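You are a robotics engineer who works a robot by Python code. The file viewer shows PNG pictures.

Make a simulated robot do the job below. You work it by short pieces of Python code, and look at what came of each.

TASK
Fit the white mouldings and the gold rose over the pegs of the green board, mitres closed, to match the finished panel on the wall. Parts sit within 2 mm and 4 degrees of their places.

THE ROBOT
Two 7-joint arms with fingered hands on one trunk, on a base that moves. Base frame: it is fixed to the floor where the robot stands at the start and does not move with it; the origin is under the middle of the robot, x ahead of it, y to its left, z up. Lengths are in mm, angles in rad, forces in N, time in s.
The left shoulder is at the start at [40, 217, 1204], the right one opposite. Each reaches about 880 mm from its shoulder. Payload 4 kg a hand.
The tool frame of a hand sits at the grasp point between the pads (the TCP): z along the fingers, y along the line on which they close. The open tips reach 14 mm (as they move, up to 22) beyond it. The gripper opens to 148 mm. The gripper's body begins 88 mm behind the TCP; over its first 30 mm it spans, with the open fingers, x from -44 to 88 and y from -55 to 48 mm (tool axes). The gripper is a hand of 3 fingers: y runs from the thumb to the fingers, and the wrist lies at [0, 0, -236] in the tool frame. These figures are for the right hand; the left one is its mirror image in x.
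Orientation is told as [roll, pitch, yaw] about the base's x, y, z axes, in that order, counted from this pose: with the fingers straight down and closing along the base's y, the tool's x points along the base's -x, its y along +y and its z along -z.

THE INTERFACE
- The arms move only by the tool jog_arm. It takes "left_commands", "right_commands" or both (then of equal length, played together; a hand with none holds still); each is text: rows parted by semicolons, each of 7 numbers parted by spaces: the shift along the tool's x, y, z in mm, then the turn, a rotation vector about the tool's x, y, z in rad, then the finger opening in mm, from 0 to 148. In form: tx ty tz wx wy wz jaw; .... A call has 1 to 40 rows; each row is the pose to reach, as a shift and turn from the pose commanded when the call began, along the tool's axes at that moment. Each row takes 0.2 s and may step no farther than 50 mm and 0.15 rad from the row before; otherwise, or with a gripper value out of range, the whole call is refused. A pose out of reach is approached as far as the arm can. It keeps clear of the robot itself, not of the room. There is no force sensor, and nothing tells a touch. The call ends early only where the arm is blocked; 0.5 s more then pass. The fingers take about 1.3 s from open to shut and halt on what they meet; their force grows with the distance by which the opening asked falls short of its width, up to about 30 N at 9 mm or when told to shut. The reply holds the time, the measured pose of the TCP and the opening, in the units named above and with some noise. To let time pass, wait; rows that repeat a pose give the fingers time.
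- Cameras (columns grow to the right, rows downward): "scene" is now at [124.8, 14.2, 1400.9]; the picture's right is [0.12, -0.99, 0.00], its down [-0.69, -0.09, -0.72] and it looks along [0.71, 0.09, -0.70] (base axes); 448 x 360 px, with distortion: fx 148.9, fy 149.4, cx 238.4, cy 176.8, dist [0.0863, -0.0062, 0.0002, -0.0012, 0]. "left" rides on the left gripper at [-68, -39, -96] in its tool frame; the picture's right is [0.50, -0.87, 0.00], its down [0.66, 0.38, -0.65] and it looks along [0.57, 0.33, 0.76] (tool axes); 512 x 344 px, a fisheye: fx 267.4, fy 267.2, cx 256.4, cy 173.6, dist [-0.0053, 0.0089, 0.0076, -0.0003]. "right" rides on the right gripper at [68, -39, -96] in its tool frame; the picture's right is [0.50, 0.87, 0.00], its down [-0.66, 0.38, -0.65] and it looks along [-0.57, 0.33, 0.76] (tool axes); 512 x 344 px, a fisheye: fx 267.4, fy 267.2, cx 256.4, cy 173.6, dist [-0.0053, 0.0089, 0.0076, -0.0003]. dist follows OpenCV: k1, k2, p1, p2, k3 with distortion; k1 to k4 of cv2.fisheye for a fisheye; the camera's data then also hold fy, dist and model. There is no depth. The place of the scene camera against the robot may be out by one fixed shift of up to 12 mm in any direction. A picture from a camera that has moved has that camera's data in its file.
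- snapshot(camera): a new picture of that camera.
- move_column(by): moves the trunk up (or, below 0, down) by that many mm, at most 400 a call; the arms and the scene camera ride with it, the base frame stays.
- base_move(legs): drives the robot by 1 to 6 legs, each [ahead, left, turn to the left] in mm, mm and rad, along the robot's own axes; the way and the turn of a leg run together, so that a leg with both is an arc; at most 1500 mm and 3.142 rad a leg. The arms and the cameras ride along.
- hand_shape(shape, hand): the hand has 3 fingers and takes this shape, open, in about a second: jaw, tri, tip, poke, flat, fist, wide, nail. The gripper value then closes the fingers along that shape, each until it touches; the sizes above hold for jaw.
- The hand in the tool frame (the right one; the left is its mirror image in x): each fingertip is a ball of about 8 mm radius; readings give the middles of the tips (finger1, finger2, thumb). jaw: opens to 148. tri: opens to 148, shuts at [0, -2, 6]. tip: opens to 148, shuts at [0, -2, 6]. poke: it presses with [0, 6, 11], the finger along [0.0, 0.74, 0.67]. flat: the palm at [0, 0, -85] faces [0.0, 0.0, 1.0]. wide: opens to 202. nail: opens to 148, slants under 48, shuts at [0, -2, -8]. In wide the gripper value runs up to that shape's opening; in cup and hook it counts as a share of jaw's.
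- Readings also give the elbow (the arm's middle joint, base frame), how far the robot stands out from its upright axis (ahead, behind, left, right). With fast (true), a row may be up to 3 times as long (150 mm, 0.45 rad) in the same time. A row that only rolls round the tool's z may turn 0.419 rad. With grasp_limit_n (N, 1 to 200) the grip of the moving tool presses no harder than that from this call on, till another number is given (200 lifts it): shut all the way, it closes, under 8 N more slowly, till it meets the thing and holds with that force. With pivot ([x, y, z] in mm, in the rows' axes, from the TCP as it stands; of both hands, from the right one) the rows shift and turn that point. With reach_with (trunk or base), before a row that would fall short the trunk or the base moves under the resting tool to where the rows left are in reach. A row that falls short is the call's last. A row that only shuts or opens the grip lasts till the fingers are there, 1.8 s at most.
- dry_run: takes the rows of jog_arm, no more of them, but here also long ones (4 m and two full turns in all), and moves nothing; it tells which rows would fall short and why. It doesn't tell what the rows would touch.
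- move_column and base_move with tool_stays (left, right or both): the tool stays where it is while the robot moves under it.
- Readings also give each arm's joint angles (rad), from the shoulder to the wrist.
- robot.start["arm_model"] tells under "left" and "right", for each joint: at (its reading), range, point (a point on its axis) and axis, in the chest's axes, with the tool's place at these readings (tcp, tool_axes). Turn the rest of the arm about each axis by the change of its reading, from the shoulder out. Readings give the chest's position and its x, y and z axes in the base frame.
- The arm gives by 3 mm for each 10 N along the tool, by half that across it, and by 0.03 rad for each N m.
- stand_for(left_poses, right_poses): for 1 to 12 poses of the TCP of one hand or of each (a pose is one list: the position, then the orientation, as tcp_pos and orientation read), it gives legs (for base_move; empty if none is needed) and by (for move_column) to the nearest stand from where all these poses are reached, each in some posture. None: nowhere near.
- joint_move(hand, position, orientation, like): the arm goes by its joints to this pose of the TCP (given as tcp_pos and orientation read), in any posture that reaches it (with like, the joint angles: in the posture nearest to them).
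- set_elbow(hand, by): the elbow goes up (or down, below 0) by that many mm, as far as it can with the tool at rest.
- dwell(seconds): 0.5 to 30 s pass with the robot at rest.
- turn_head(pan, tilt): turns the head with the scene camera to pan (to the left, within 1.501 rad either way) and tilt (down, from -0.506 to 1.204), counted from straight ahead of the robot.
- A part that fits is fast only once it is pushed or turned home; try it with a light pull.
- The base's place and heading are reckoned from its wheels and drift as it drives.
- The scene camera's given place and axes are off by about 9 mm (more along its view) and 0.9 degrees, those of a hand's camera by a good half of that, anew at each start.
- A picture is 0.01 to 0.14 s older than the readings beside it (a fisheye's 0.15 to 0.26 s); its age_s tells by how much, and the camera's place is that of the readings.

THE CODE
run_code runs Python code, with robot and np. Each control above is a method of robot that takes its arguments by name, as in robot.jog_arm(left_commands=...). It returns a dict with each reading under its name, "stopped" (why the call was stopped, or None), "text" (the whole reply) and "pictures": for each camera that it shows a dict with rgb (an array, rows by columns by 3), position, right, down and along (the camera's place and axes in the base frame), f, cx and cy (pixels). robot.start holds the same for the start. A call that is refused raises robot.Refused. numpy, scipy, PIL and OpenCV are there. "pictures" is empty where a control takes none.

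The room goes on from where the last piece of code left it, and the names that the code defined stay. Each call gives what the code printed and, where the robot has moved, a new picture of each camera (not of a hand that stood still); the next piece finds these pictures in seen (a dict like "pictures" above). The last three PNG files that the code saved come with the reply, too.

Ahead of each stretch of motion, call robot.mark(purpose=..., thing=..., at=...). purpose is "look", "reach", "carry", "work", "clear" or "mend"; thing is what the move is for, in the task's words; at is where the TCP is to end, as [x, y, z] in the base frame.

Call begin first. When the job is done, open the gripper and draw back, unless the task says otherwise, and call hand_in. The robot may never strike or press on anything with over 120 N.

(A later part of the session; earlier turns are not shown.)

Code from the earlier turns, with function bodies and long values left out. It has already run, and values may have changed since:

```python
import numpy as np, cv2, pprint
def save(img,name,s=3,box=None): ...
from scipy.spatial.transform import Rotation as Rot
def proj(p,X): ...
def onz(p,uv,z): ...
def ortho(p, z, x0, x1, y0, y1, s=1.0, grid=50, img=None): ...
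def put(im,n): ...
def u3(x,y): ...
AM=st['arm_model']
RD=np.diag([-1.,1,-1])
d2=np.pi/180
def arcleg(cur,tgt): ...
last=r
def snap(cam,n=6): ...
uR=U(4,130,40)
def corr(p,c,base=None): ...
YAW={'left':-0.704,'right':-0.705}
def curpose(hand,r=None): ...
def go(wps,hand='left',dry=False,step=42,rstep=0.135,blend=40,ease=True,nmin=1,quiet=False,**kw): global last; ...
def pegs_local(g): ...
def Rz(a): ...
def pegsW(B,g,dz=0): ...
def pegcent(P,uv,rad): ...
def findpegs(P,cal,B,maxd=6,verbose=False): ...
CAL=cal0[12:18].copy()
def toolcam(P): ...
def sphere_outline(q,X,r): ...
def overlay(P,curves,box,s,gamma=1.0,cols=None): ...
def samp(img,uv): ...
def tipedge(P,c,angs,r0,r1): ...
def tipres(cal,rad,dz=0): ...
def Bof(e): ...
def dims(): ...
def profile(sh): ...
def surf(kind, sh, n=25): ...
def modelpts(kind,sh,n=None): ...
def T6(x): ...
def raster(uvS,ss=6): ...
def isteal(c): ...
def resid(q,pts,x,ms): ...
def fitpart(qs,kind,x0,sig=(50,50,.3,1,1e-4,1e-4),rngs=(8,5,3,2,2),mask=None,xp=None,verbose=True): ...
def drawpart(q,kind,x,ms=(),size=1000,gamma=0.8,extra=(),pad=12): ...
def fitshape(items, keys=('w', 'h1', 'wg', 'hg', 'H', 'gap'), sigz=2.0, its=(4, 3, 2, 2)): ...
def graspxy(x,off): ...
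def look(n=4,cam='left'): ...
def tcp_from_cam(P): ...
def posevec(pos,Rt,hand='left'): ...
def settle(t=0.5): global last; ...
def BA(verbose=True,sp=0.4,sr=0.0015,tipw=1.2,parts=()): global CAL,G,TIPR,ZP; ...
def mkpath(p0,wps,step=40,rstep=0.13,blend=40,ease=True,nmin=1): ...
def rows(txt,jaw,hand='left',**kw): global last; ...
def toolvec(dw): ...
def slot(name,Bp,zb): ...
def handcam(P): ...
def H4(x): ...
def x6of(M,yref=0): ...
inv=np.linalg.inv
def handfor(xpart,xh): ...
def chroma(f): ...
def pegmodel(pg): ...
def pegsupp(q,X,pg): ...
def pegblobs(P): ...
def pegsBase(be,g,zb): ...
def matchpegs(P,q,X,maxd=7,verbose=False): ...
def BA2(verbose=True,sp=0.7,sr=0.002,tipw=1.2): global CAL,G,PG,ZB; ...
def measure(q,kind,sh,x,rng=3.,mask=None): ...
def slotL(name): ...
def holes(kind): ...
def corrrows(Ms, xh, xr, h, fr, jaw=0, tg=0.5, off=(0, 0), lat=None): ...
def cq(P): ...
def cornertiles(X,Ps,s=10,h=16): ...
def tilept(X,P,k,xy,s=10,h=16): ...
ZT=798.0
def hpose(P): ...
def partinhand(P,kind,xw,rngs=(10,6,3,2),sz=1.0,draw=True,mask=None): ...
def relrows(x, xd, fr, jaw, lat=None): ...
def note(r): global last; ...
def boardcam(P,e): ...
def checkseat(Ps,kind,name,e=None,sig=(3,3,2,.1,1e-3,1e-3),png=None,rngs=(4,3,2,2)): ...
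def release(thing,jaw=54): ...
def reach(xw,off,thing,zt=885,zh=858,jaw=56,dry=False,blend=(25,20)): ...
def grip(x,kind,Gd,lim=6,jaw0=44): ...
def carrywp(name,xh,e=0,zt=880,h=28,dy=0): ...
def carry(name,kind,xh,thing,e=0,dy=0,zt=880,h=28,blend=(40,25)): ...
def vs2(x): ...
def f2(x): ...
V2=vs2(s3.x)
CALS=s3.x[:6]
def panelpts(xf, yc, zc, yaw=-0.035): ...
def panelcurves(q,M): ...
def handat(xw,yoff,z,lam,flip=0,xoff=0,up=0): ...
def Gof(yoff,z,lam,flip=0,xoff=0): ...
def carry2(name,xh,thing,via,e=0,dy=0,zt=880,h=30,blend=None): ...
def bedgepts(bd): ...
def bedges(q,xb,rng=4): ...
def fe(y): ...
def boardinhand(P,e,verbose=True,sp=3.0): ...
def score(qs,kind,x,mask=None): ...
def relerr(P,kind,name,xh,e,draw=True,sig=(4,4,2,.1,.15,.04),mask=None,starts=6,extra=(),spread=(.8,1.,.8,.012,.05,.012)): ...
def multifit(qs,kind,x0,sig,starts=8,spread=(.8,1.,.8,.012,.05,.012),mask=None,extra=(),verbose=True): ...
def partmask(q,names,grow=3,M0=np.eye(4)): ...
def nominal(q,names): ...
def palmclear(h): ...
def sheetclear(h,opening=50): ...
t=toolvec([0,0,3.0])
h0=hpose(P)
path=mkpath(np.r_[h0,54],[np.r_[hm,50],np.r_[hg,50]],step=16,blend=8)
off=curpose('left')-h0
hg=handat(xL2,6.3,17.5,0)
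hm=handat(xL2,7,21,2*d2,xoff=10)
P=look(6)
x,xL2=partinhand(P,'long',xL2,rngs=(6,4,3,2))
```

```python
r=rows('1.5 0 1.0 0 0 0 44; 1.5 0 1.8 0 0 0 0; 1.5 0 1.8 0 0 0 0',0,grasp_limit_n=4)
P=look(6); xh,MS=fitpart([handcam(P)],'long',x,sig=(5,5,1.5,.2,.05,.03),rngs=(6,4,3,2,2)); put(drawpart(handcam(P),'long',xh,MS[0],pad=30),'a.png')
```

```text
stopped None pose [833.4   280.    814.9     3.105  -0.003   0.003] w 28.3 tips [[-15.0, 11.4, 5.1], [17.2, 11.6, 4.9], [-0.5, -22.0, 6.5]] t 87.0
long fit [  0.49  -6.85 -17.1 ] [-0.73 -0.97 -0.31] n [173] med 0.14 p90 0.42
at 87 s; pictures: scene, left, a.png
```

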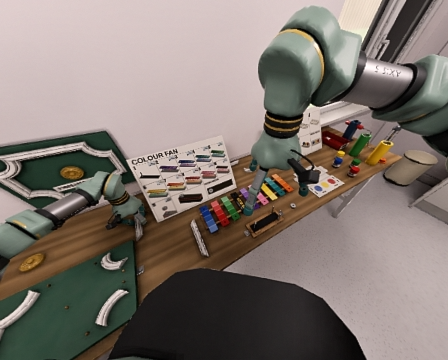

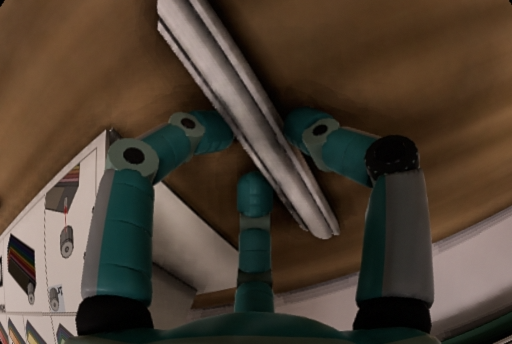

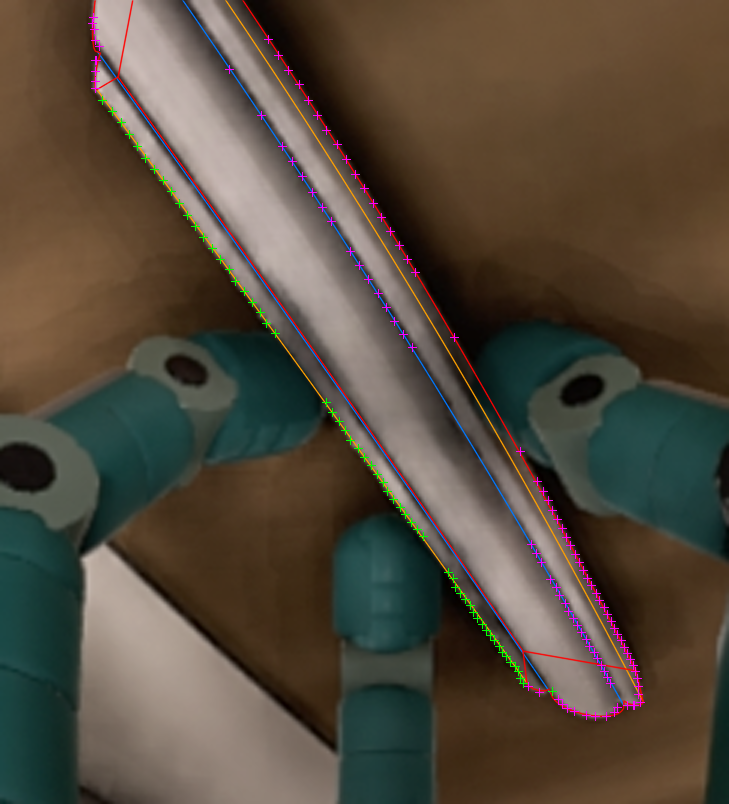

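```python
r=rows('0 0 1.5 0.025 0 0 0; 0 0 2.8 0.045 0 0 0; 0 0 3 0.048 0 0 0',0)
P=look(6); xh,MS=fitpart([handcam(P)],'long',xh+[0,0,1.5,0,0.045,0],sig=(5,5,1.5,.2,.05,.03),rngs=(6,4,3,2,2)); put(drawpart(handcam(P),'long',xh,MS[0],pad=30),'a.png')
def tipsinpart(xh):
    T_=np.array(last['left_fingertips'])@RD; M=inv(H4(xh)); return (T_@M[:3,:3].T+M[:3,3]).round(1).tolist()
print(tipsinpart(xh))
```

```text
stopped None pose [834.8   278.6   814.8     3.107   0.042  -0.005] w 27.8 tips [[-15.1, 10.0, 5.0], [16.6, 10.1, 5.4], [-0.2, -23.7, 6.1]] t 87.8
long fit [  0.66  -6.03 -16.16] [ 0.21  1.35 -0.31] n [176] med 0.12 p90 0.55
[[14.6, 16.2, 10.7], [-17.1, 16.4, 10.5], [-0.5, -17.4, 10.5]]
at 88 s; pictures: scene, a.png
```

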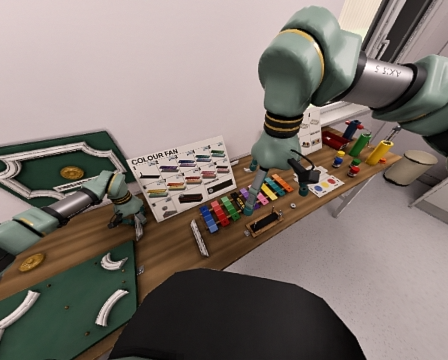

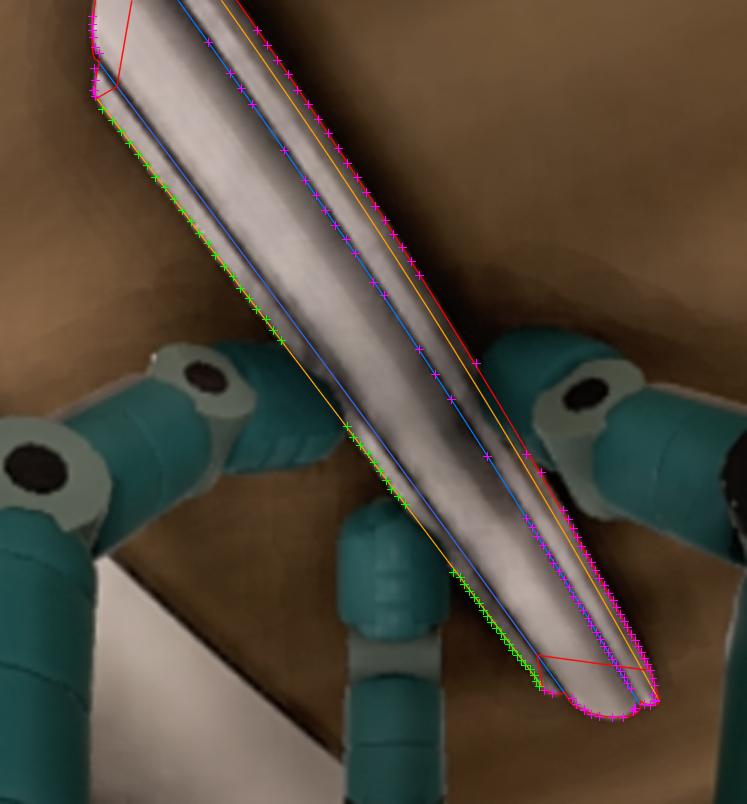

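```python
c=curpose('left')
P=carry2('F',xh,'long white moulding',[[c[0]-8,c[1]+22,878,c[3],0.0,0,0]],h=36)
xh,Ms,xr=relerr(P,'long','F',xh,0,starts=4); PE1=P; print(tipsinpart(xh))
```

```text
18 every row is in reach
left fingertips at the last pose, as now bent (base frame): [[706.0, 491.0, 861.0], [705.0, 460.0, 861.0], [739.0, 475.0, 860.0]]
rows 18 stopped None pose [715.6   473.8   864.2     1.531   0.001   0.002] err [ 0.393 -0.663 -3.207 -0.002  0.001  0.002] w 27.9 
 tips [[-15.1, 10.0, 5.0], [16.4, 9.5, 5.1], [-0.2, -23.7, 6.1]] q [0.007, 1.801, -0.967, 1.888, -1.808, 0.689, 0.714] elbow [595.3, 582.7, 1333.3] chest [183.5, 176.9, 1275.5]
pegs [4, 8, 9, 10] edges 64 med 0.1 shift [-0.424 -0.847  0.487 -0.005 -0.001 -0.004] sd [0.2  0.14 0.15]
  score 81.5 [  2.59  -6.88 -15.75] [ 0.64 -2.01 -0.4 ]
  score 80.3 [  0.15  -6.8  -16.22] [ 0.44 -1.95 -1.21]
  score 79.1 [  0.1   -6.81 -16.12] [ 0.42 -1.73 -1.23]
part in slot frame [ 2.87 -0.22 34.6 ] [ 0.38 -1.75 -0.21] holes [[2.87, -0.58, 34.41], [2.87, 0.14, 34.79]]
[[12.8, 16.3, 11.2], [-18.7, 16.2, 11.3], [-2.5, -17.1, 9.1]]
at 92 s; pictures: scene, left, a.png
```

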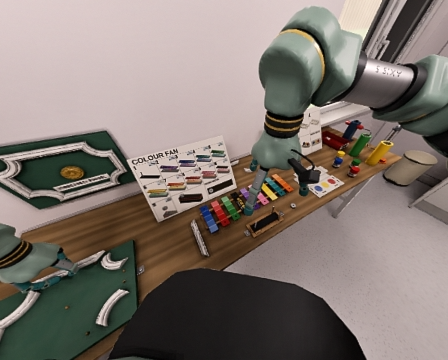

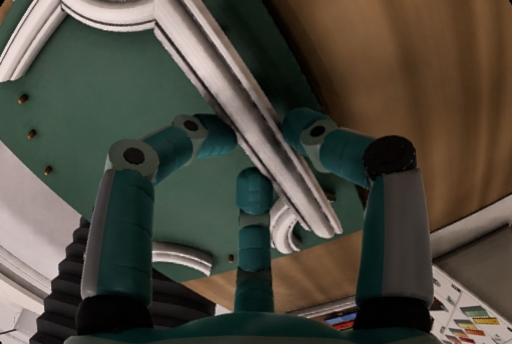

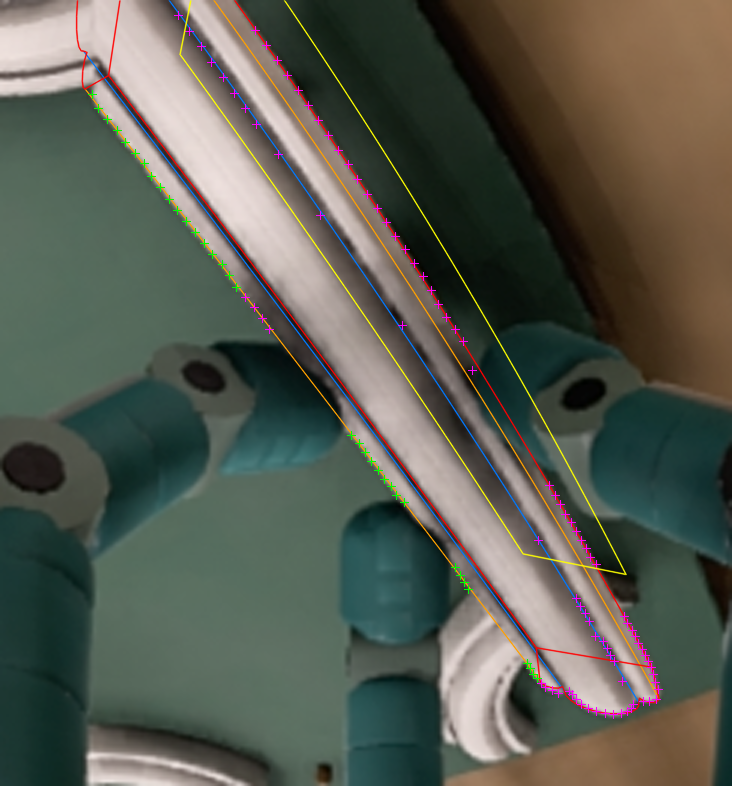

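```python
xg=np.array([0.5,-6.7,-16.1,0.4*d2,-1.5*d2,-0.5*d2]); SG=(0.35,2,0.6,.05,.08,.02); SP=(.2,.5,.3,.005,.02,.005)
xh,Ms,xr=relerr(P,'long','F',xg,0,starts=3,sig=SG,spread=SP,draw=False)
r=rows(corrrows(Ms,xh,xr,14,[.3,.7,.93,1,1],off=(0,-1.6),tg=0.6),0)
P=look(8); xh,Ms,xr=relerr(P,'long','F',xg,0,starts=3,sig=SG,spread=SP); PE2=P
```

```text
pegs [4, 8, 9, 10] edges 64 med 0.1 shift [-0.424 -0.847  0.487 -0.005 -0.001 -0.004] sd [0.2  0.14 0.15]
  score 78.9 [  0.35  -6.8  -16.24] [ 0.43 -2.14 -1.16]
  score 77.6 [  0.34  -6.81 -16.24] [ 0.44 -2.35 -1.11]
  score 74.6 [  0.19  -6.79 -16.26] [ 0.44 -1.99 -1.17]
part in slot frame [ 0.63 -0.13 34.11] [ 0.17 -1.89 -0.97] holes [[0.64, -0.3, 33.19], [0.62, 0.05, 35.03]]
stopped None pose [717.7   475.    844.5     1.532  -0.004   0.022] w 27.9 tips [[-15.1, 10.0, 5.0], [16.4, 9.5, 5.1], [-0.2, -23.7, 6.1]] t 93.0
pegs [4, 8, 9, 10] edges 61 med 0.13 shift [-0.039 -0.523  0.45  -0.001 -0.002 -0.   ] sd [0.21 0.1  0.13]
  score 58.6 [  0.58  -6.91 -16.1 ] [ 0.33 -3.22 -1.26]
  score 56.4 [  0.7   -6.9  -16.11] [ 0.36 -3.15 -1.19]
  score 52.4 [  0.95  -6.82 -16.17] [ 0.45 -2.96 -0.99]
part in slot frame [ 0.25 -3.04 12.92] [-0.05 -1.92 -1.03] holes [[0.26, -3.0, 11.94], [0.25, -3.07, 13.91]]
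at 93 s; pictures: scene, left, a.png
```

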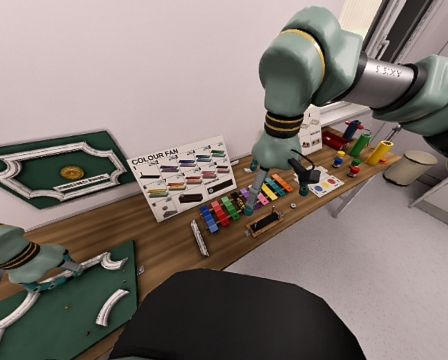

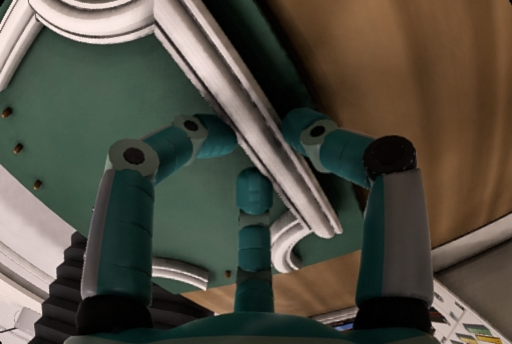

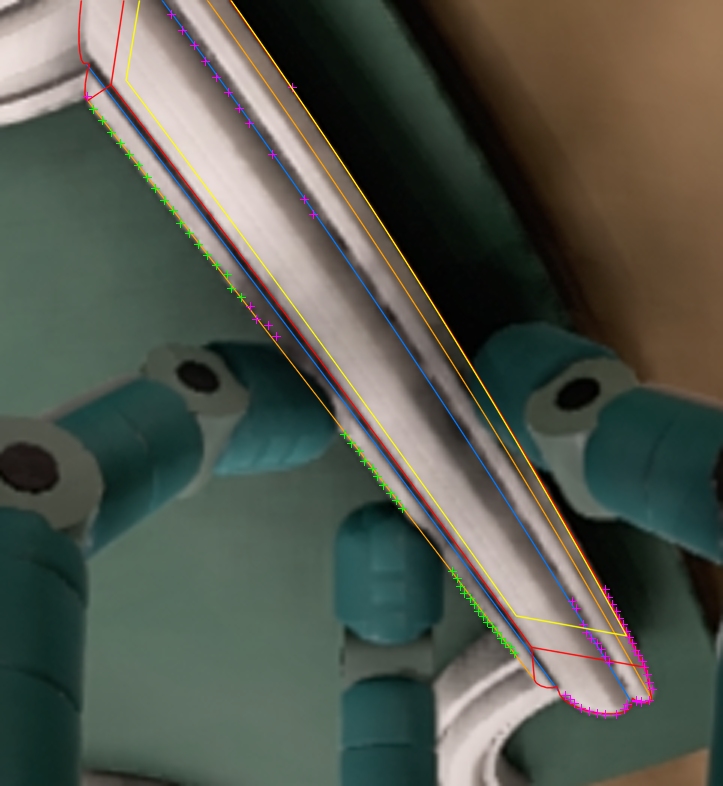

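```python
r=rows(corrrows(Ms,xh,xr,10.5,[.3,.8,1,1],off=(0,-0.5),tg=0.7,lat=[.5,.9,1,1]),0)
P=look(8); xh,Ms,xr=relerr(P,'long','F',xg,0,starts=3,sig=SG,spread=SP)
```

```text
stopped None pose [715.2   475.    841.1     1.531  -0.018   0.043] w 27.9 tips [[-15.1, 10.0, 5.0], [16.4, 9.5, 5.1], [-0.2, -23.7, 6.1]] t 93.8
pegs [4, 8, 9] edges 58 med 0.08 shift [ 0.507  0.472 -0.321  0.006  0.     0.003] sd [0.24 0.12 0.16]
  score 44.9 [  0.35  -6.23 -17.29] [ 0.51 -1.97 -0.55]
  score 39.8 [  0.5   -6.2  -17.35] [ 0.62 -1.68 -0.35]
  score 37.2 [  0.39  -6.14 -17.54] [ 0.63 -1.78 -0.3 ]
part in slot frame [-0.62  0.03  9.43] [0.14 0.47 0.44] holes [[-0.62, -0.1, 9.85], [-0.62, 0.17, 9.01]]
at 94 s; pictures: scene, a.png
```

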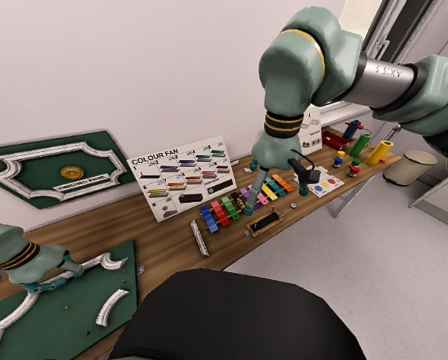

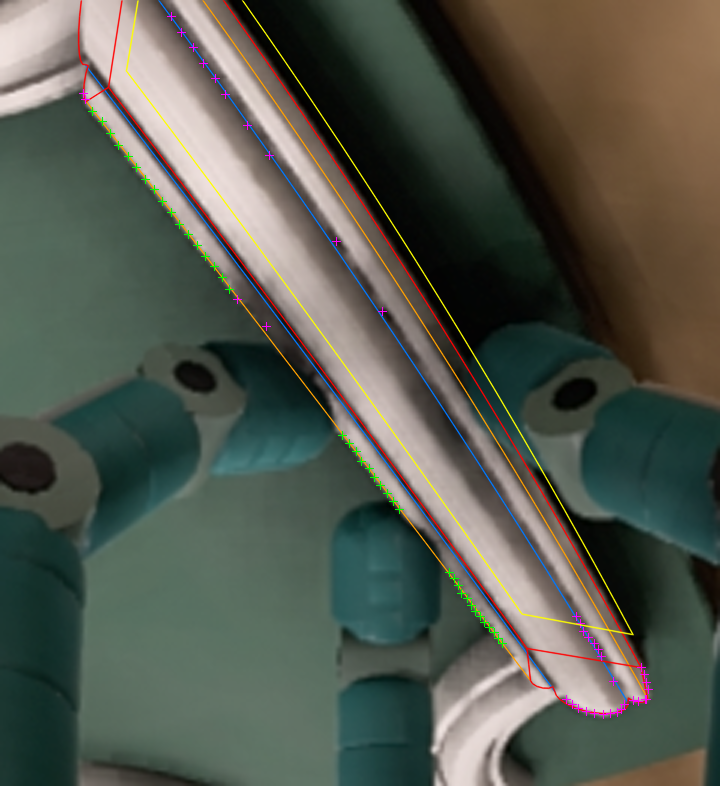

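```python
xh=np.array([0.45,-6.7,-16.4,0.43*d2,-2.3*d2,-0.9*d2]); xr=x6of(inv(Ms)@H4(xh)); print(xr)
robot.mark(purpose='work',thing='long white moulding',at=[715,475,831])
r=rows(corrrows(Ms,xh,xr,-2,[.18,.42,.68,.92,1],lat=[.8,1,1,1,1],off=(0,-0.2),tg=0.0),0)
P=look(8); xh,Ms,xr=relerr(P,'long','F',xg,0,starts=3,sig=SG,spread=SP); print(x6of(Ms).round(3))
```

```text
[-0.505 -0.469 10.298  0.001  0.003  0.002]
stopped None pose [715.3   475.    834.7     1.529  -0.013   0.042] w 29.0 tips [[-14.6, 9.5, 4.3], [16.9, 8.8, 5.2], [-0.2, -23.7, 6.1]] t 95.3
pegs [4, 8, 9] edges 53 med 0.1 shift [-1.306 -1.083  0.343 -0.014  0.003 -0.006] sd [0.24 0.09 0.16]
  score 60.0 [  0.38  -7.66 -16.17] [ 0.61 -3.71 -1.28]
  score 59.6 [  0.39  -7.65 -16.16] [ 0.59 -3.48 -1.37]
  score 56.5 [  0.45  -7.83 -16.05] [ 0.3  -4.74 -2.05]
part in slot frame [ 0.45 -0.82  1.99] [ 0.22 -1.52 -0.04] holes [[0.45, -1.04, 1.96], [0.45, -0.61, 2.02]]
[ -0.029  -6.917 -18.196   0.007  -0.038  -0.022]
at 95 s; pictures: scene, left, a.png
```

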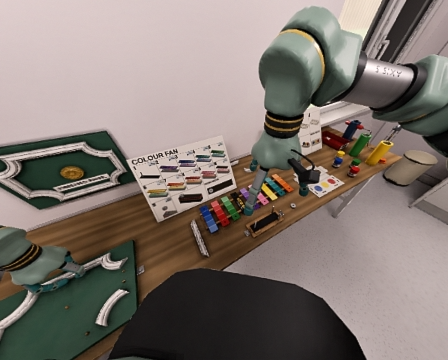

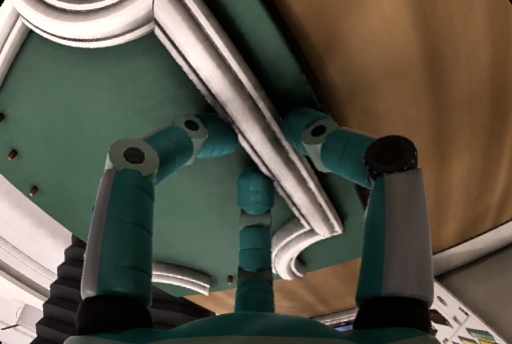

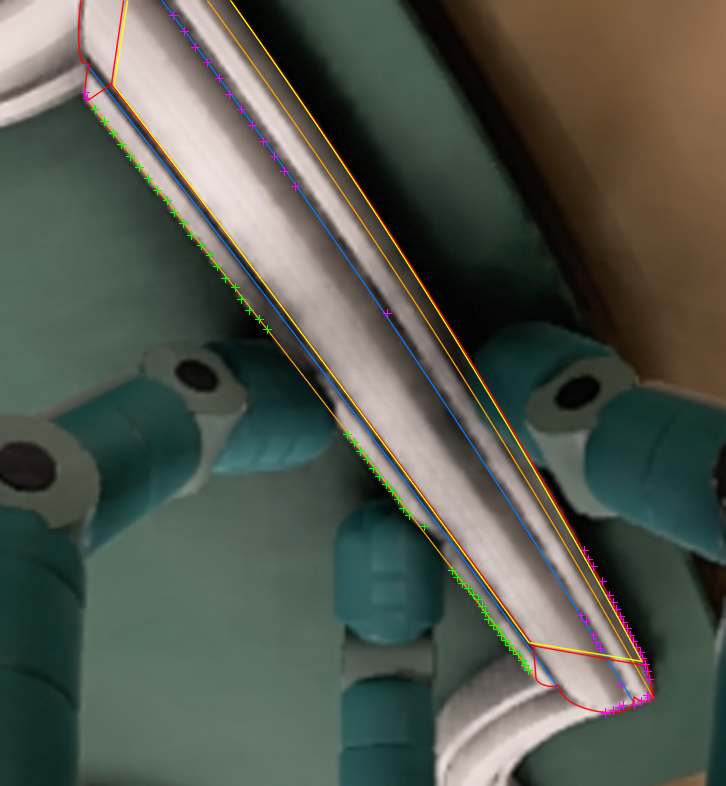

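```python
def release2(thing,up=4,jaw=54):
    c=curpose('left'); robot.mark(purpose='clear',thing=thing,at=[float(c[0]),float(c[1]),float(c[2]+60)])
    t=toolvec([0,0,up]); rows('%.2f %.2f %.2f 0 0 0 %g; %.2f %.2f %.2f 0 0 0 %g'%(*t,jaw,*t,jaw),jaw,grasp_limit_n=8)
release2('long white moulding',up=4)
P=look(8); PE3=P
xb=boardinhand(P,0); q=boardcam(P,0)
x0=slotL('F'); x,MS=multifit([q],'long',x0,(1,3,3,.1,.02,.02),3,spread=(.2,.5,.5,.003,0,0),mask=partmask(q,['FL','FR']),verbose=False); xr=x6of(inv(H4(x0))@H4(x)); print(xr[:3].round(2),(xr[3:]/d2).round(2))
cv,cols=nominal(q,['F','FL','FR','L'])
put(overlay(q,cv,(0,0,380,300),4,0.9,cols),'a.png'); save(P['rgb'],'b.png',4,(0,0,380,300))
```

```text
stopped None pose [712.6   476.2   835.2     1.531  -0.015   0.049] w 46.6 tips [[-23.2, 14.3, 4.9], [25.2, 13.8, 5.0], [0.0, -34.5, 6.1]] t 96.2
pegs [4, 8, 9] edges 55 med 0.09 shift [-0.372 -0.199  0.054 -0.004 -0.    -0.002] sd [0.28 0.1  0.16]
[-0.24 -0.43  0.13] [ 0.57 -3.56  1.07]
at 96 s; pictures: scene, left, a.png, b.png
```

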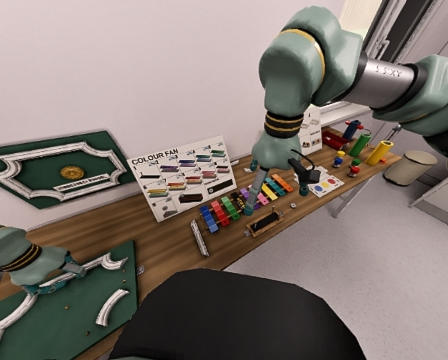

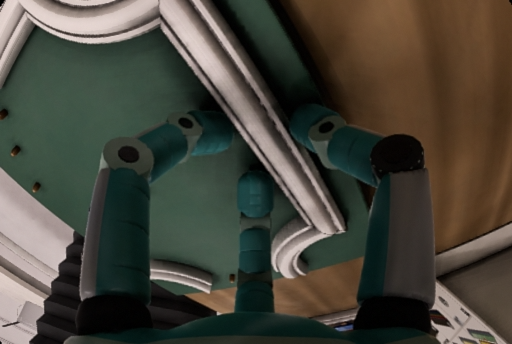

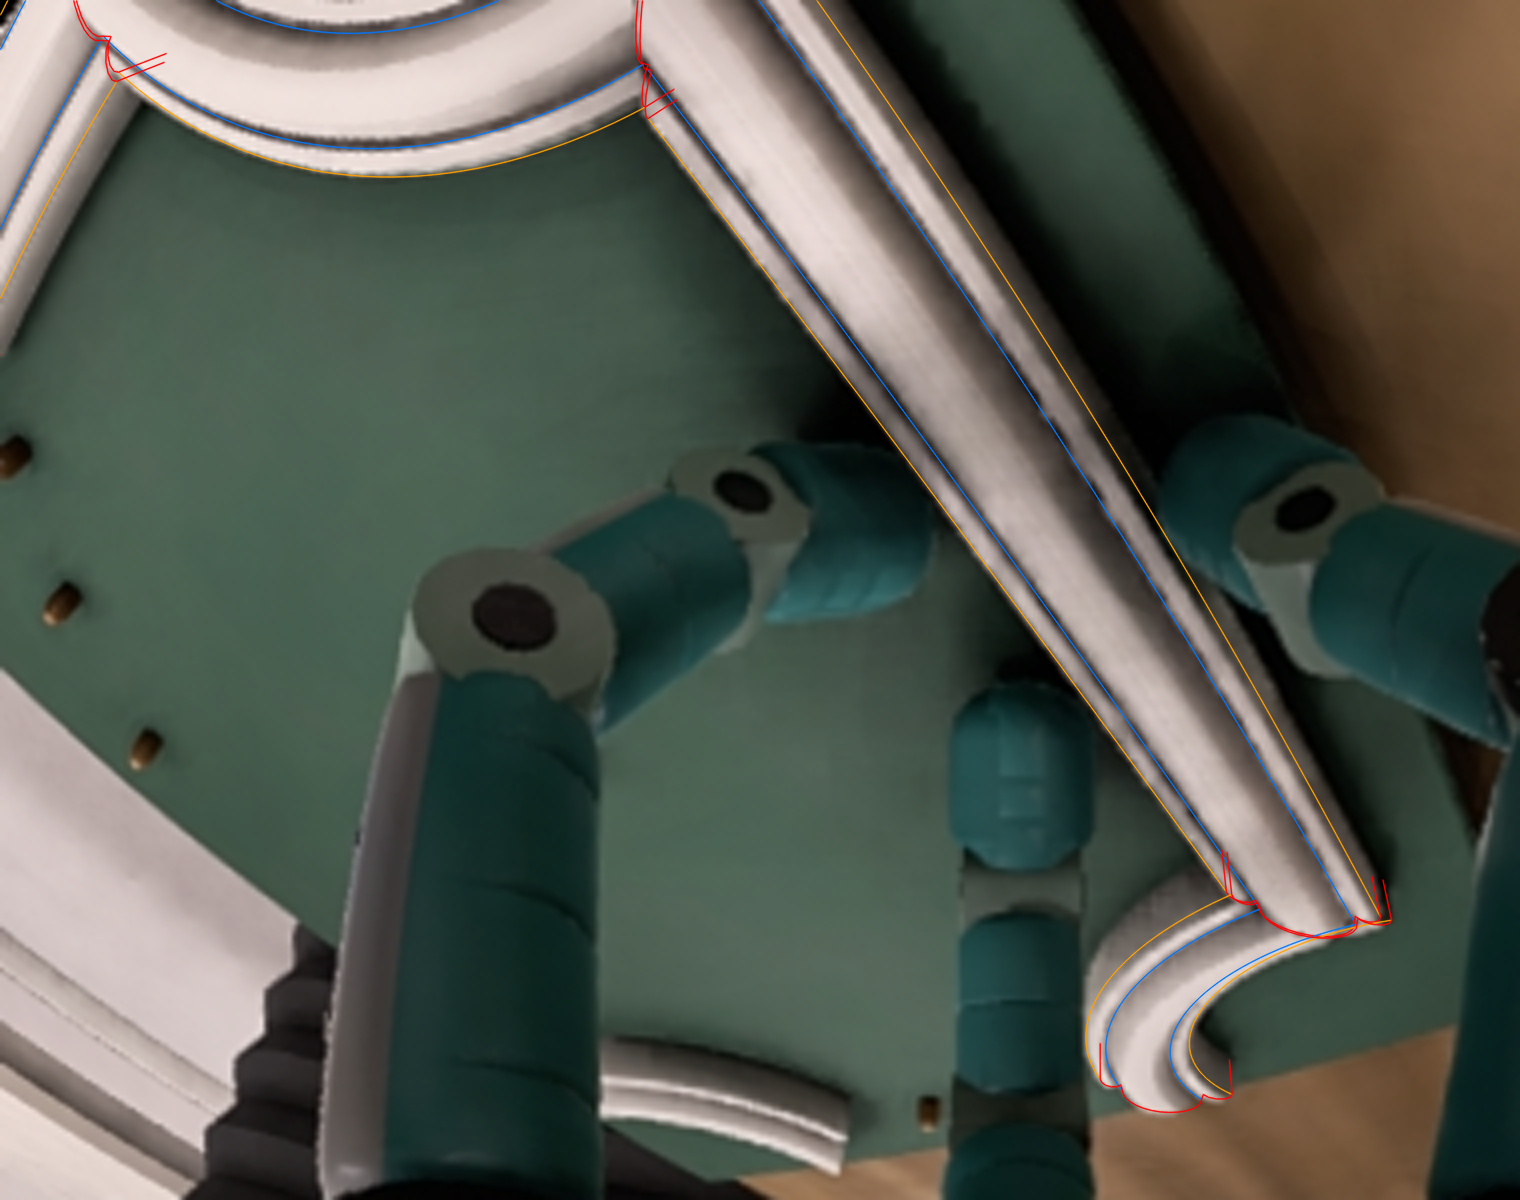

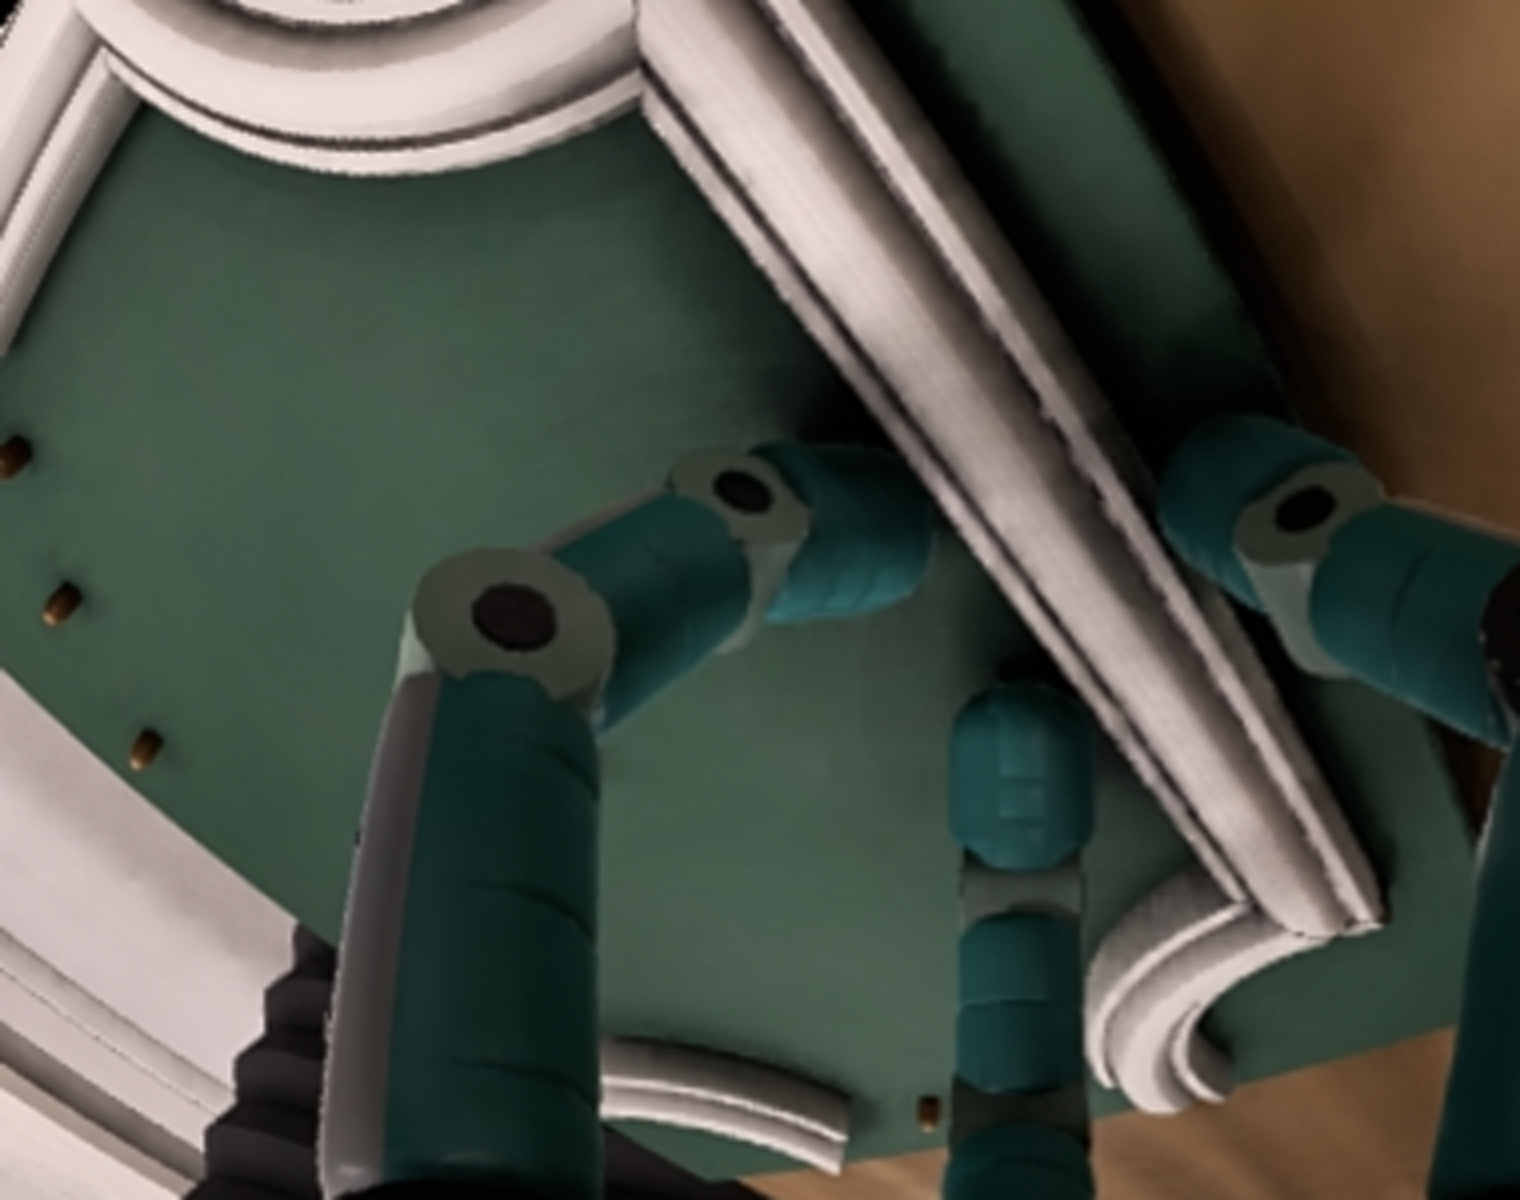

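```python
q=V2['R2']; q1=V2['R1']; q0=V2['R0']
xA4,MS=fitpart([q,q1],'arc',[838,-357,ZT,72*d2,0,0],sig=(30,30,3,1,1e-4,1e-4),rngs=(5,4,3,2)); put(drawpart(q,'arc',xA4,MS[0],pad=20,size=600),'a.png')
xS2,MS=fitpart([q,q1],'short',[955,-290,ZT,88*d2,0,0],sig=(30,30,1,1,1e-4,1e-4),rngs=(5,4,3,2)); put(drawpart(q,'short',xS2,MS[0],pad=20,size=600),'b.png')
put(ortho(q,798,700,1040,-700,-150,2.5,50),'c.png')
```

```text
arc fit [ 845.84 -356.54  796.33] [68.65 -0.    0.  ] n [18, 22] med 0.17 p90 0.44
short fit [ 959.94 -291.82  797.98] [87.7 -0.  -0. ] n [21, 22] med 0.11 p90 0.58
at 96 s; pictures: a.png, b.png, c.png
```

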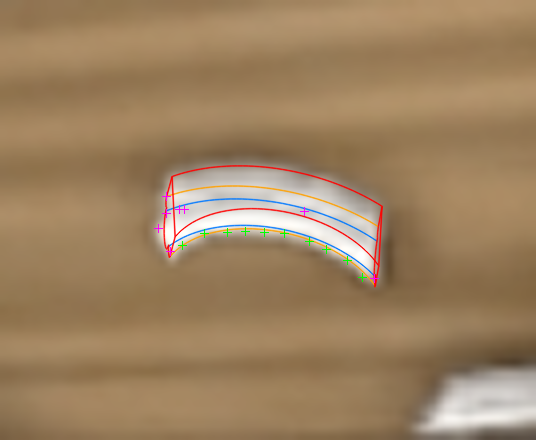

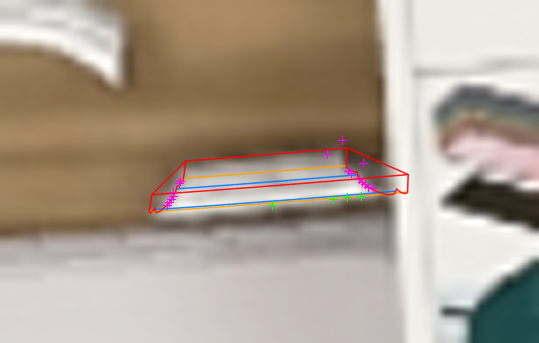

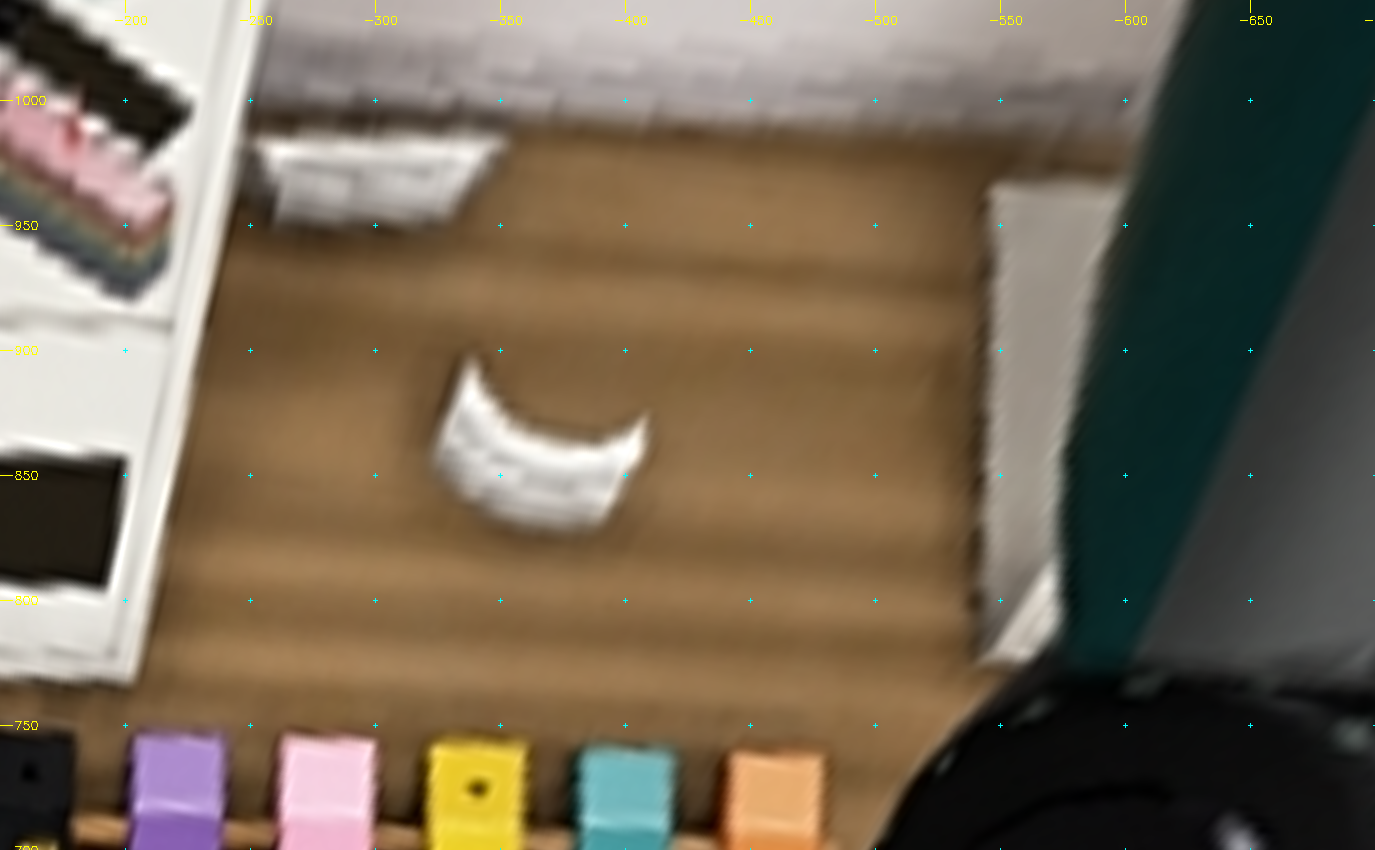

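```python
robot.mark(purpose='reach',thing='white corner moulding',at=[841,-354,814])
c=curpose('left')
r=go([[c[0],c[1],900,c[3],0,0,54],[715,256,930,69*d2,0,0,56]],blend=45,ease=([0.12,0.4,0.8],[0.7,0.3]),grasp_limit_n=200)
def drive(tgt):
    b=last['robot x, y, heading']; r=robot.base_move(legs=[arcleg(b,tgt)]); YAW['left']+=tgt[2]-b[2]; note(r); return r
r=drive([178,-430,-0.701])
S3=snap('scene',6); save(S3['rgb'],'a.png',5,(20,90,300,300))
```

```text
rows 10 stopped None pose [717.    256.2   930.5     1.203  -0.002   0.001] err [ 2.     0.2    0.5   -0.001 -0.002  0.001] w 54.8 
 tips [[-31.3, 18.3, 5.3], [31.5, 18.0, 6.5], [-0.3, -35.2, 6.4]] q [0.421, 1.232, -0.557, 2.082, -2.548, 1.981, 0.347] elbow [630.4, 525.7, 1163.0] chest [183.3, 176.5, 1275.9]
stopped None pose [ 703.1   -359.     930.       1.207   -0.003    0.001] w 54.8 base [163.8, -440.5, -0.699] chest [169.8, -440.4, 1276.5]
at 103 s; pictures: scene, right, left, a.png
```

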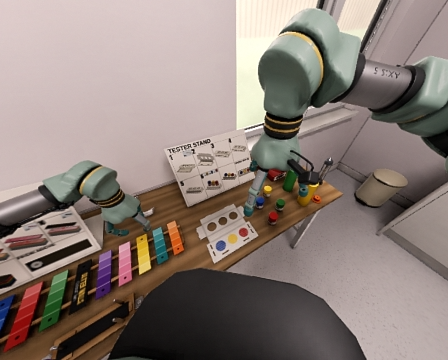

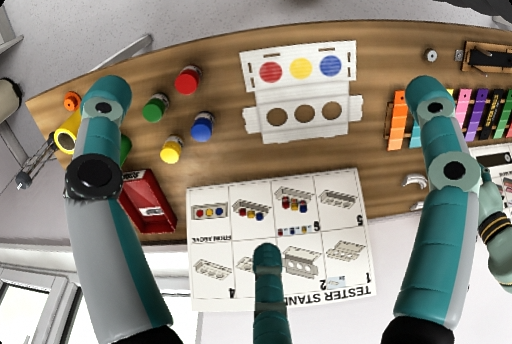

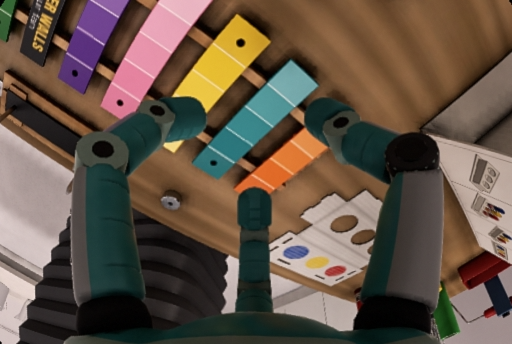

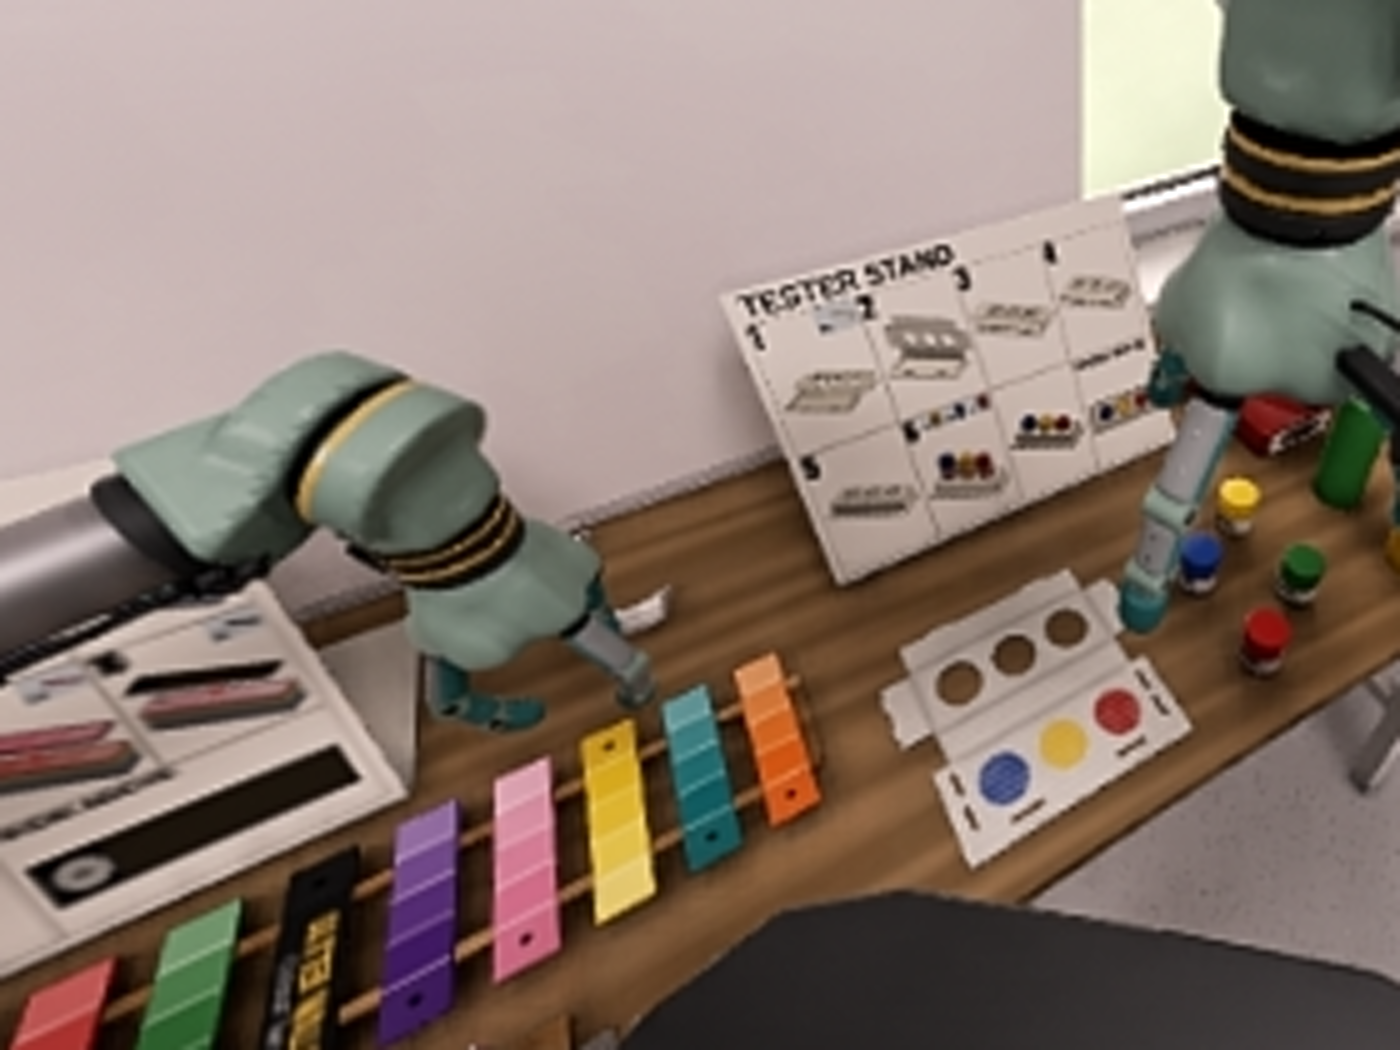

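```python
Pq=look(4); q=corr(Pq,CAL)
print('pink',onz(q,[120,103],812),'knob',onz(q,[171,199],812), 'old pink',onz(V2['R1'],uR(202,426),812),'old knob',onz(V2['R0'],u3(132,104),812))
def armgeom(qj,rd=None):
    rd=rd or last; Rc=np.array(rd['chest axes']).T; tc=np.array(rd['chest position']); m=AM['left']; R=np.eye(3); t=np.zeros(3); pts=[];ax=[]
    for i in range(7):
        a=np.array(m['axis'][i]); a/=np.linalg.norm(a); p=np.array(m['point'][i]); pts.append(Rc@(R@p+t)+tc); ax.append(Rc@R@a)
        Ri=Rot.from_rotvec(a*(qj[i]-m['at'][i])).as_matrix(); t=R@(p-Ri@p)+t; R=R@Ri
    return np.array(pts),np.array(ax)
pts,ax=armgeom(last['left_joint angles']); print(pts.round(),ax[4:].round(2))
qs3=corr(S3,CALS); w=pts[5]; a6=ax[5]
cv=[proj(qs3,[pts[3],pts[4],w]),sphere_outline(qs3,w,50),sphere_outline(qs3,w+a6*60,50),sphere_outline(qs3,pts[4]*0.4+w*0.6,45)]
put(overlay(qs3,cv,(0,120,200,260),7),'a.png')
```

```text
pink [[ 604.41  -272.705  812.   ]] knob [[ 519.364 -377.029  812.   ]] old pink [[ 600.631 -270.483  812.   ]] old knob [[ 505.758 -379.701  812.   ]]
[[ 290. -352. 1277.]
 [ 335. -299. 1277.]
 [ 413. -229. 1244.]
 [ 614.  -90. 1163.]
 [ 660. -171. 1159.]
 [ 699. -356. 1168.]
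 [ 700. -356. 1113.]] [[-0.21  0.98 -0.05]
 [ 0.57  0.66  0.5 ]
 [-0.    0.    1.  ]]
at 103 s; pictures: a.png
```

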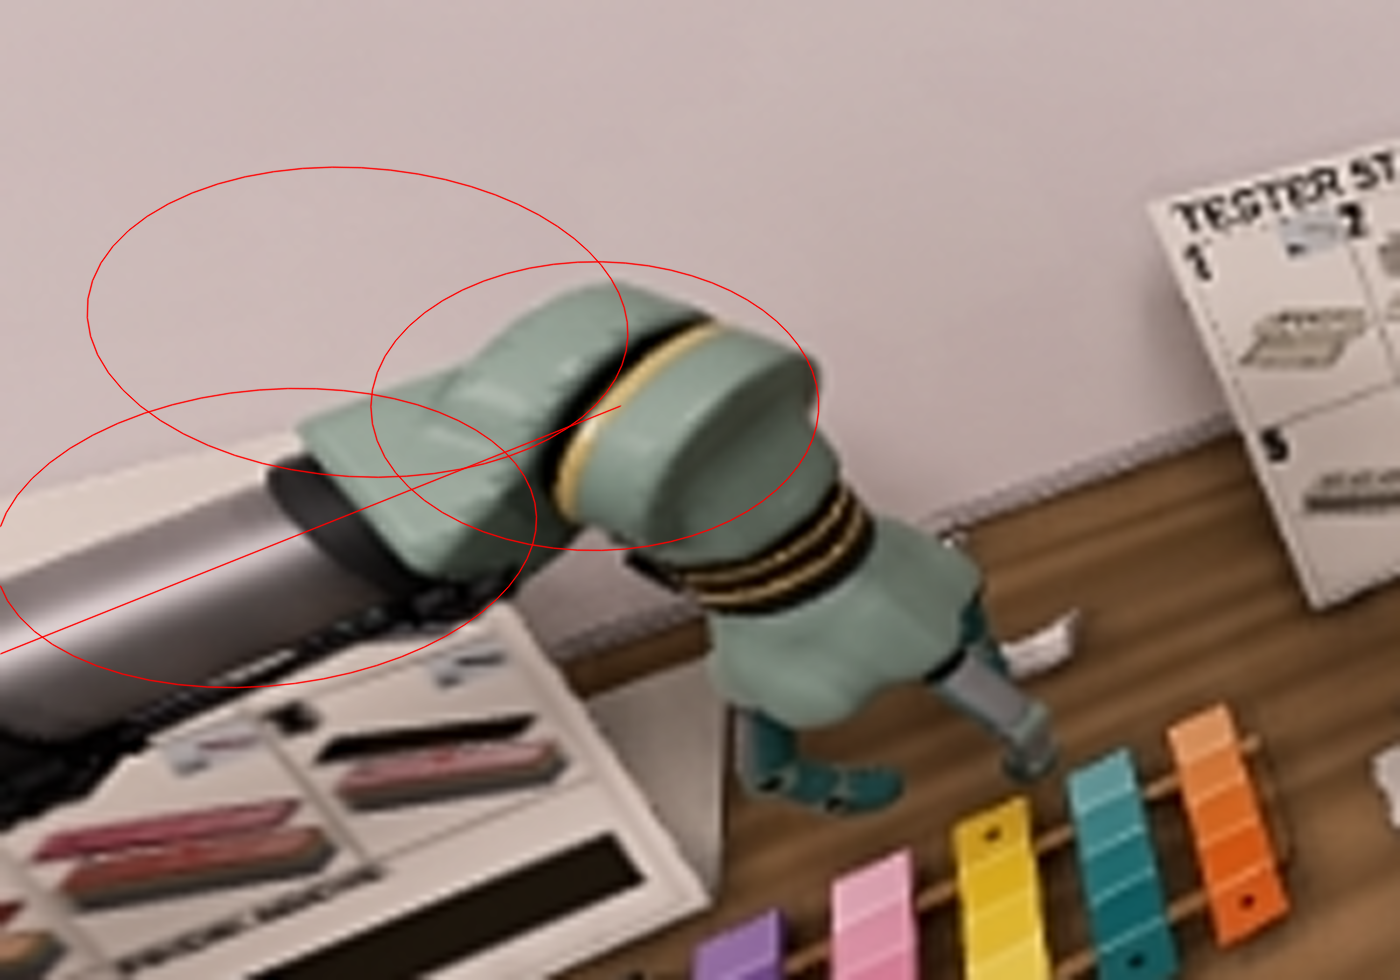

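```python
xA4=np.array([848,-357,ZT,69*d2,0,0]); g=graspxy(xA4,5.5)
wp=[[g[0],g[1],890,xA4[3],0,0,56],[g[0],g[1],858,xA4[3],0,0,56]]; ez=([0.45,0.85],[0.65,0.3,0.08,0.02])
d=go(wp,dry=True,blend=25,ease=ez)
if 'every row' in d['text']:
    go(wp,blend=25,ease=ez); P=look(8); PA4=P; x,xA4=partinhand(P,'arc',xA4,rngs=(14,10,6,3,2)); save(P['rgb'],'b.png',3)
```

```text
8 every row is in reach
left fingertips at the last pose, as now bent (base frame): [[838.0, -320.0, 852.0], [815.0, -377.0, 852.0], [876.0, -368.0, 852.0]]
rows 8 stopped None pose [ 844.9   -354.1    858.2      1.207   -0.001    0.003] err [ 2.035  0.929  0.2    0.003 -0.001  0.003] w 54.9 
 tips [[-31.3, 18.3, 5.3], [31.5, 18.0, 6.5], [-0.3, -35.2, 6.4]] q [0.665, 1.037, -0.735, 1.372, -2.539, 1.799, -0.059] elbow [640.3, -163.5, 1130.4] chest [169.7, -440.9, 1275.3]
arc fit [ -1.17  -2.54 -60.22] [ 1.29 -0.11 -0.18] n [160] med 0.18 p90 0.56
 world [ 846.2 -356.3  797.4] 70.5
at 105 s; pictures: scene, left, a.png, b.png
```

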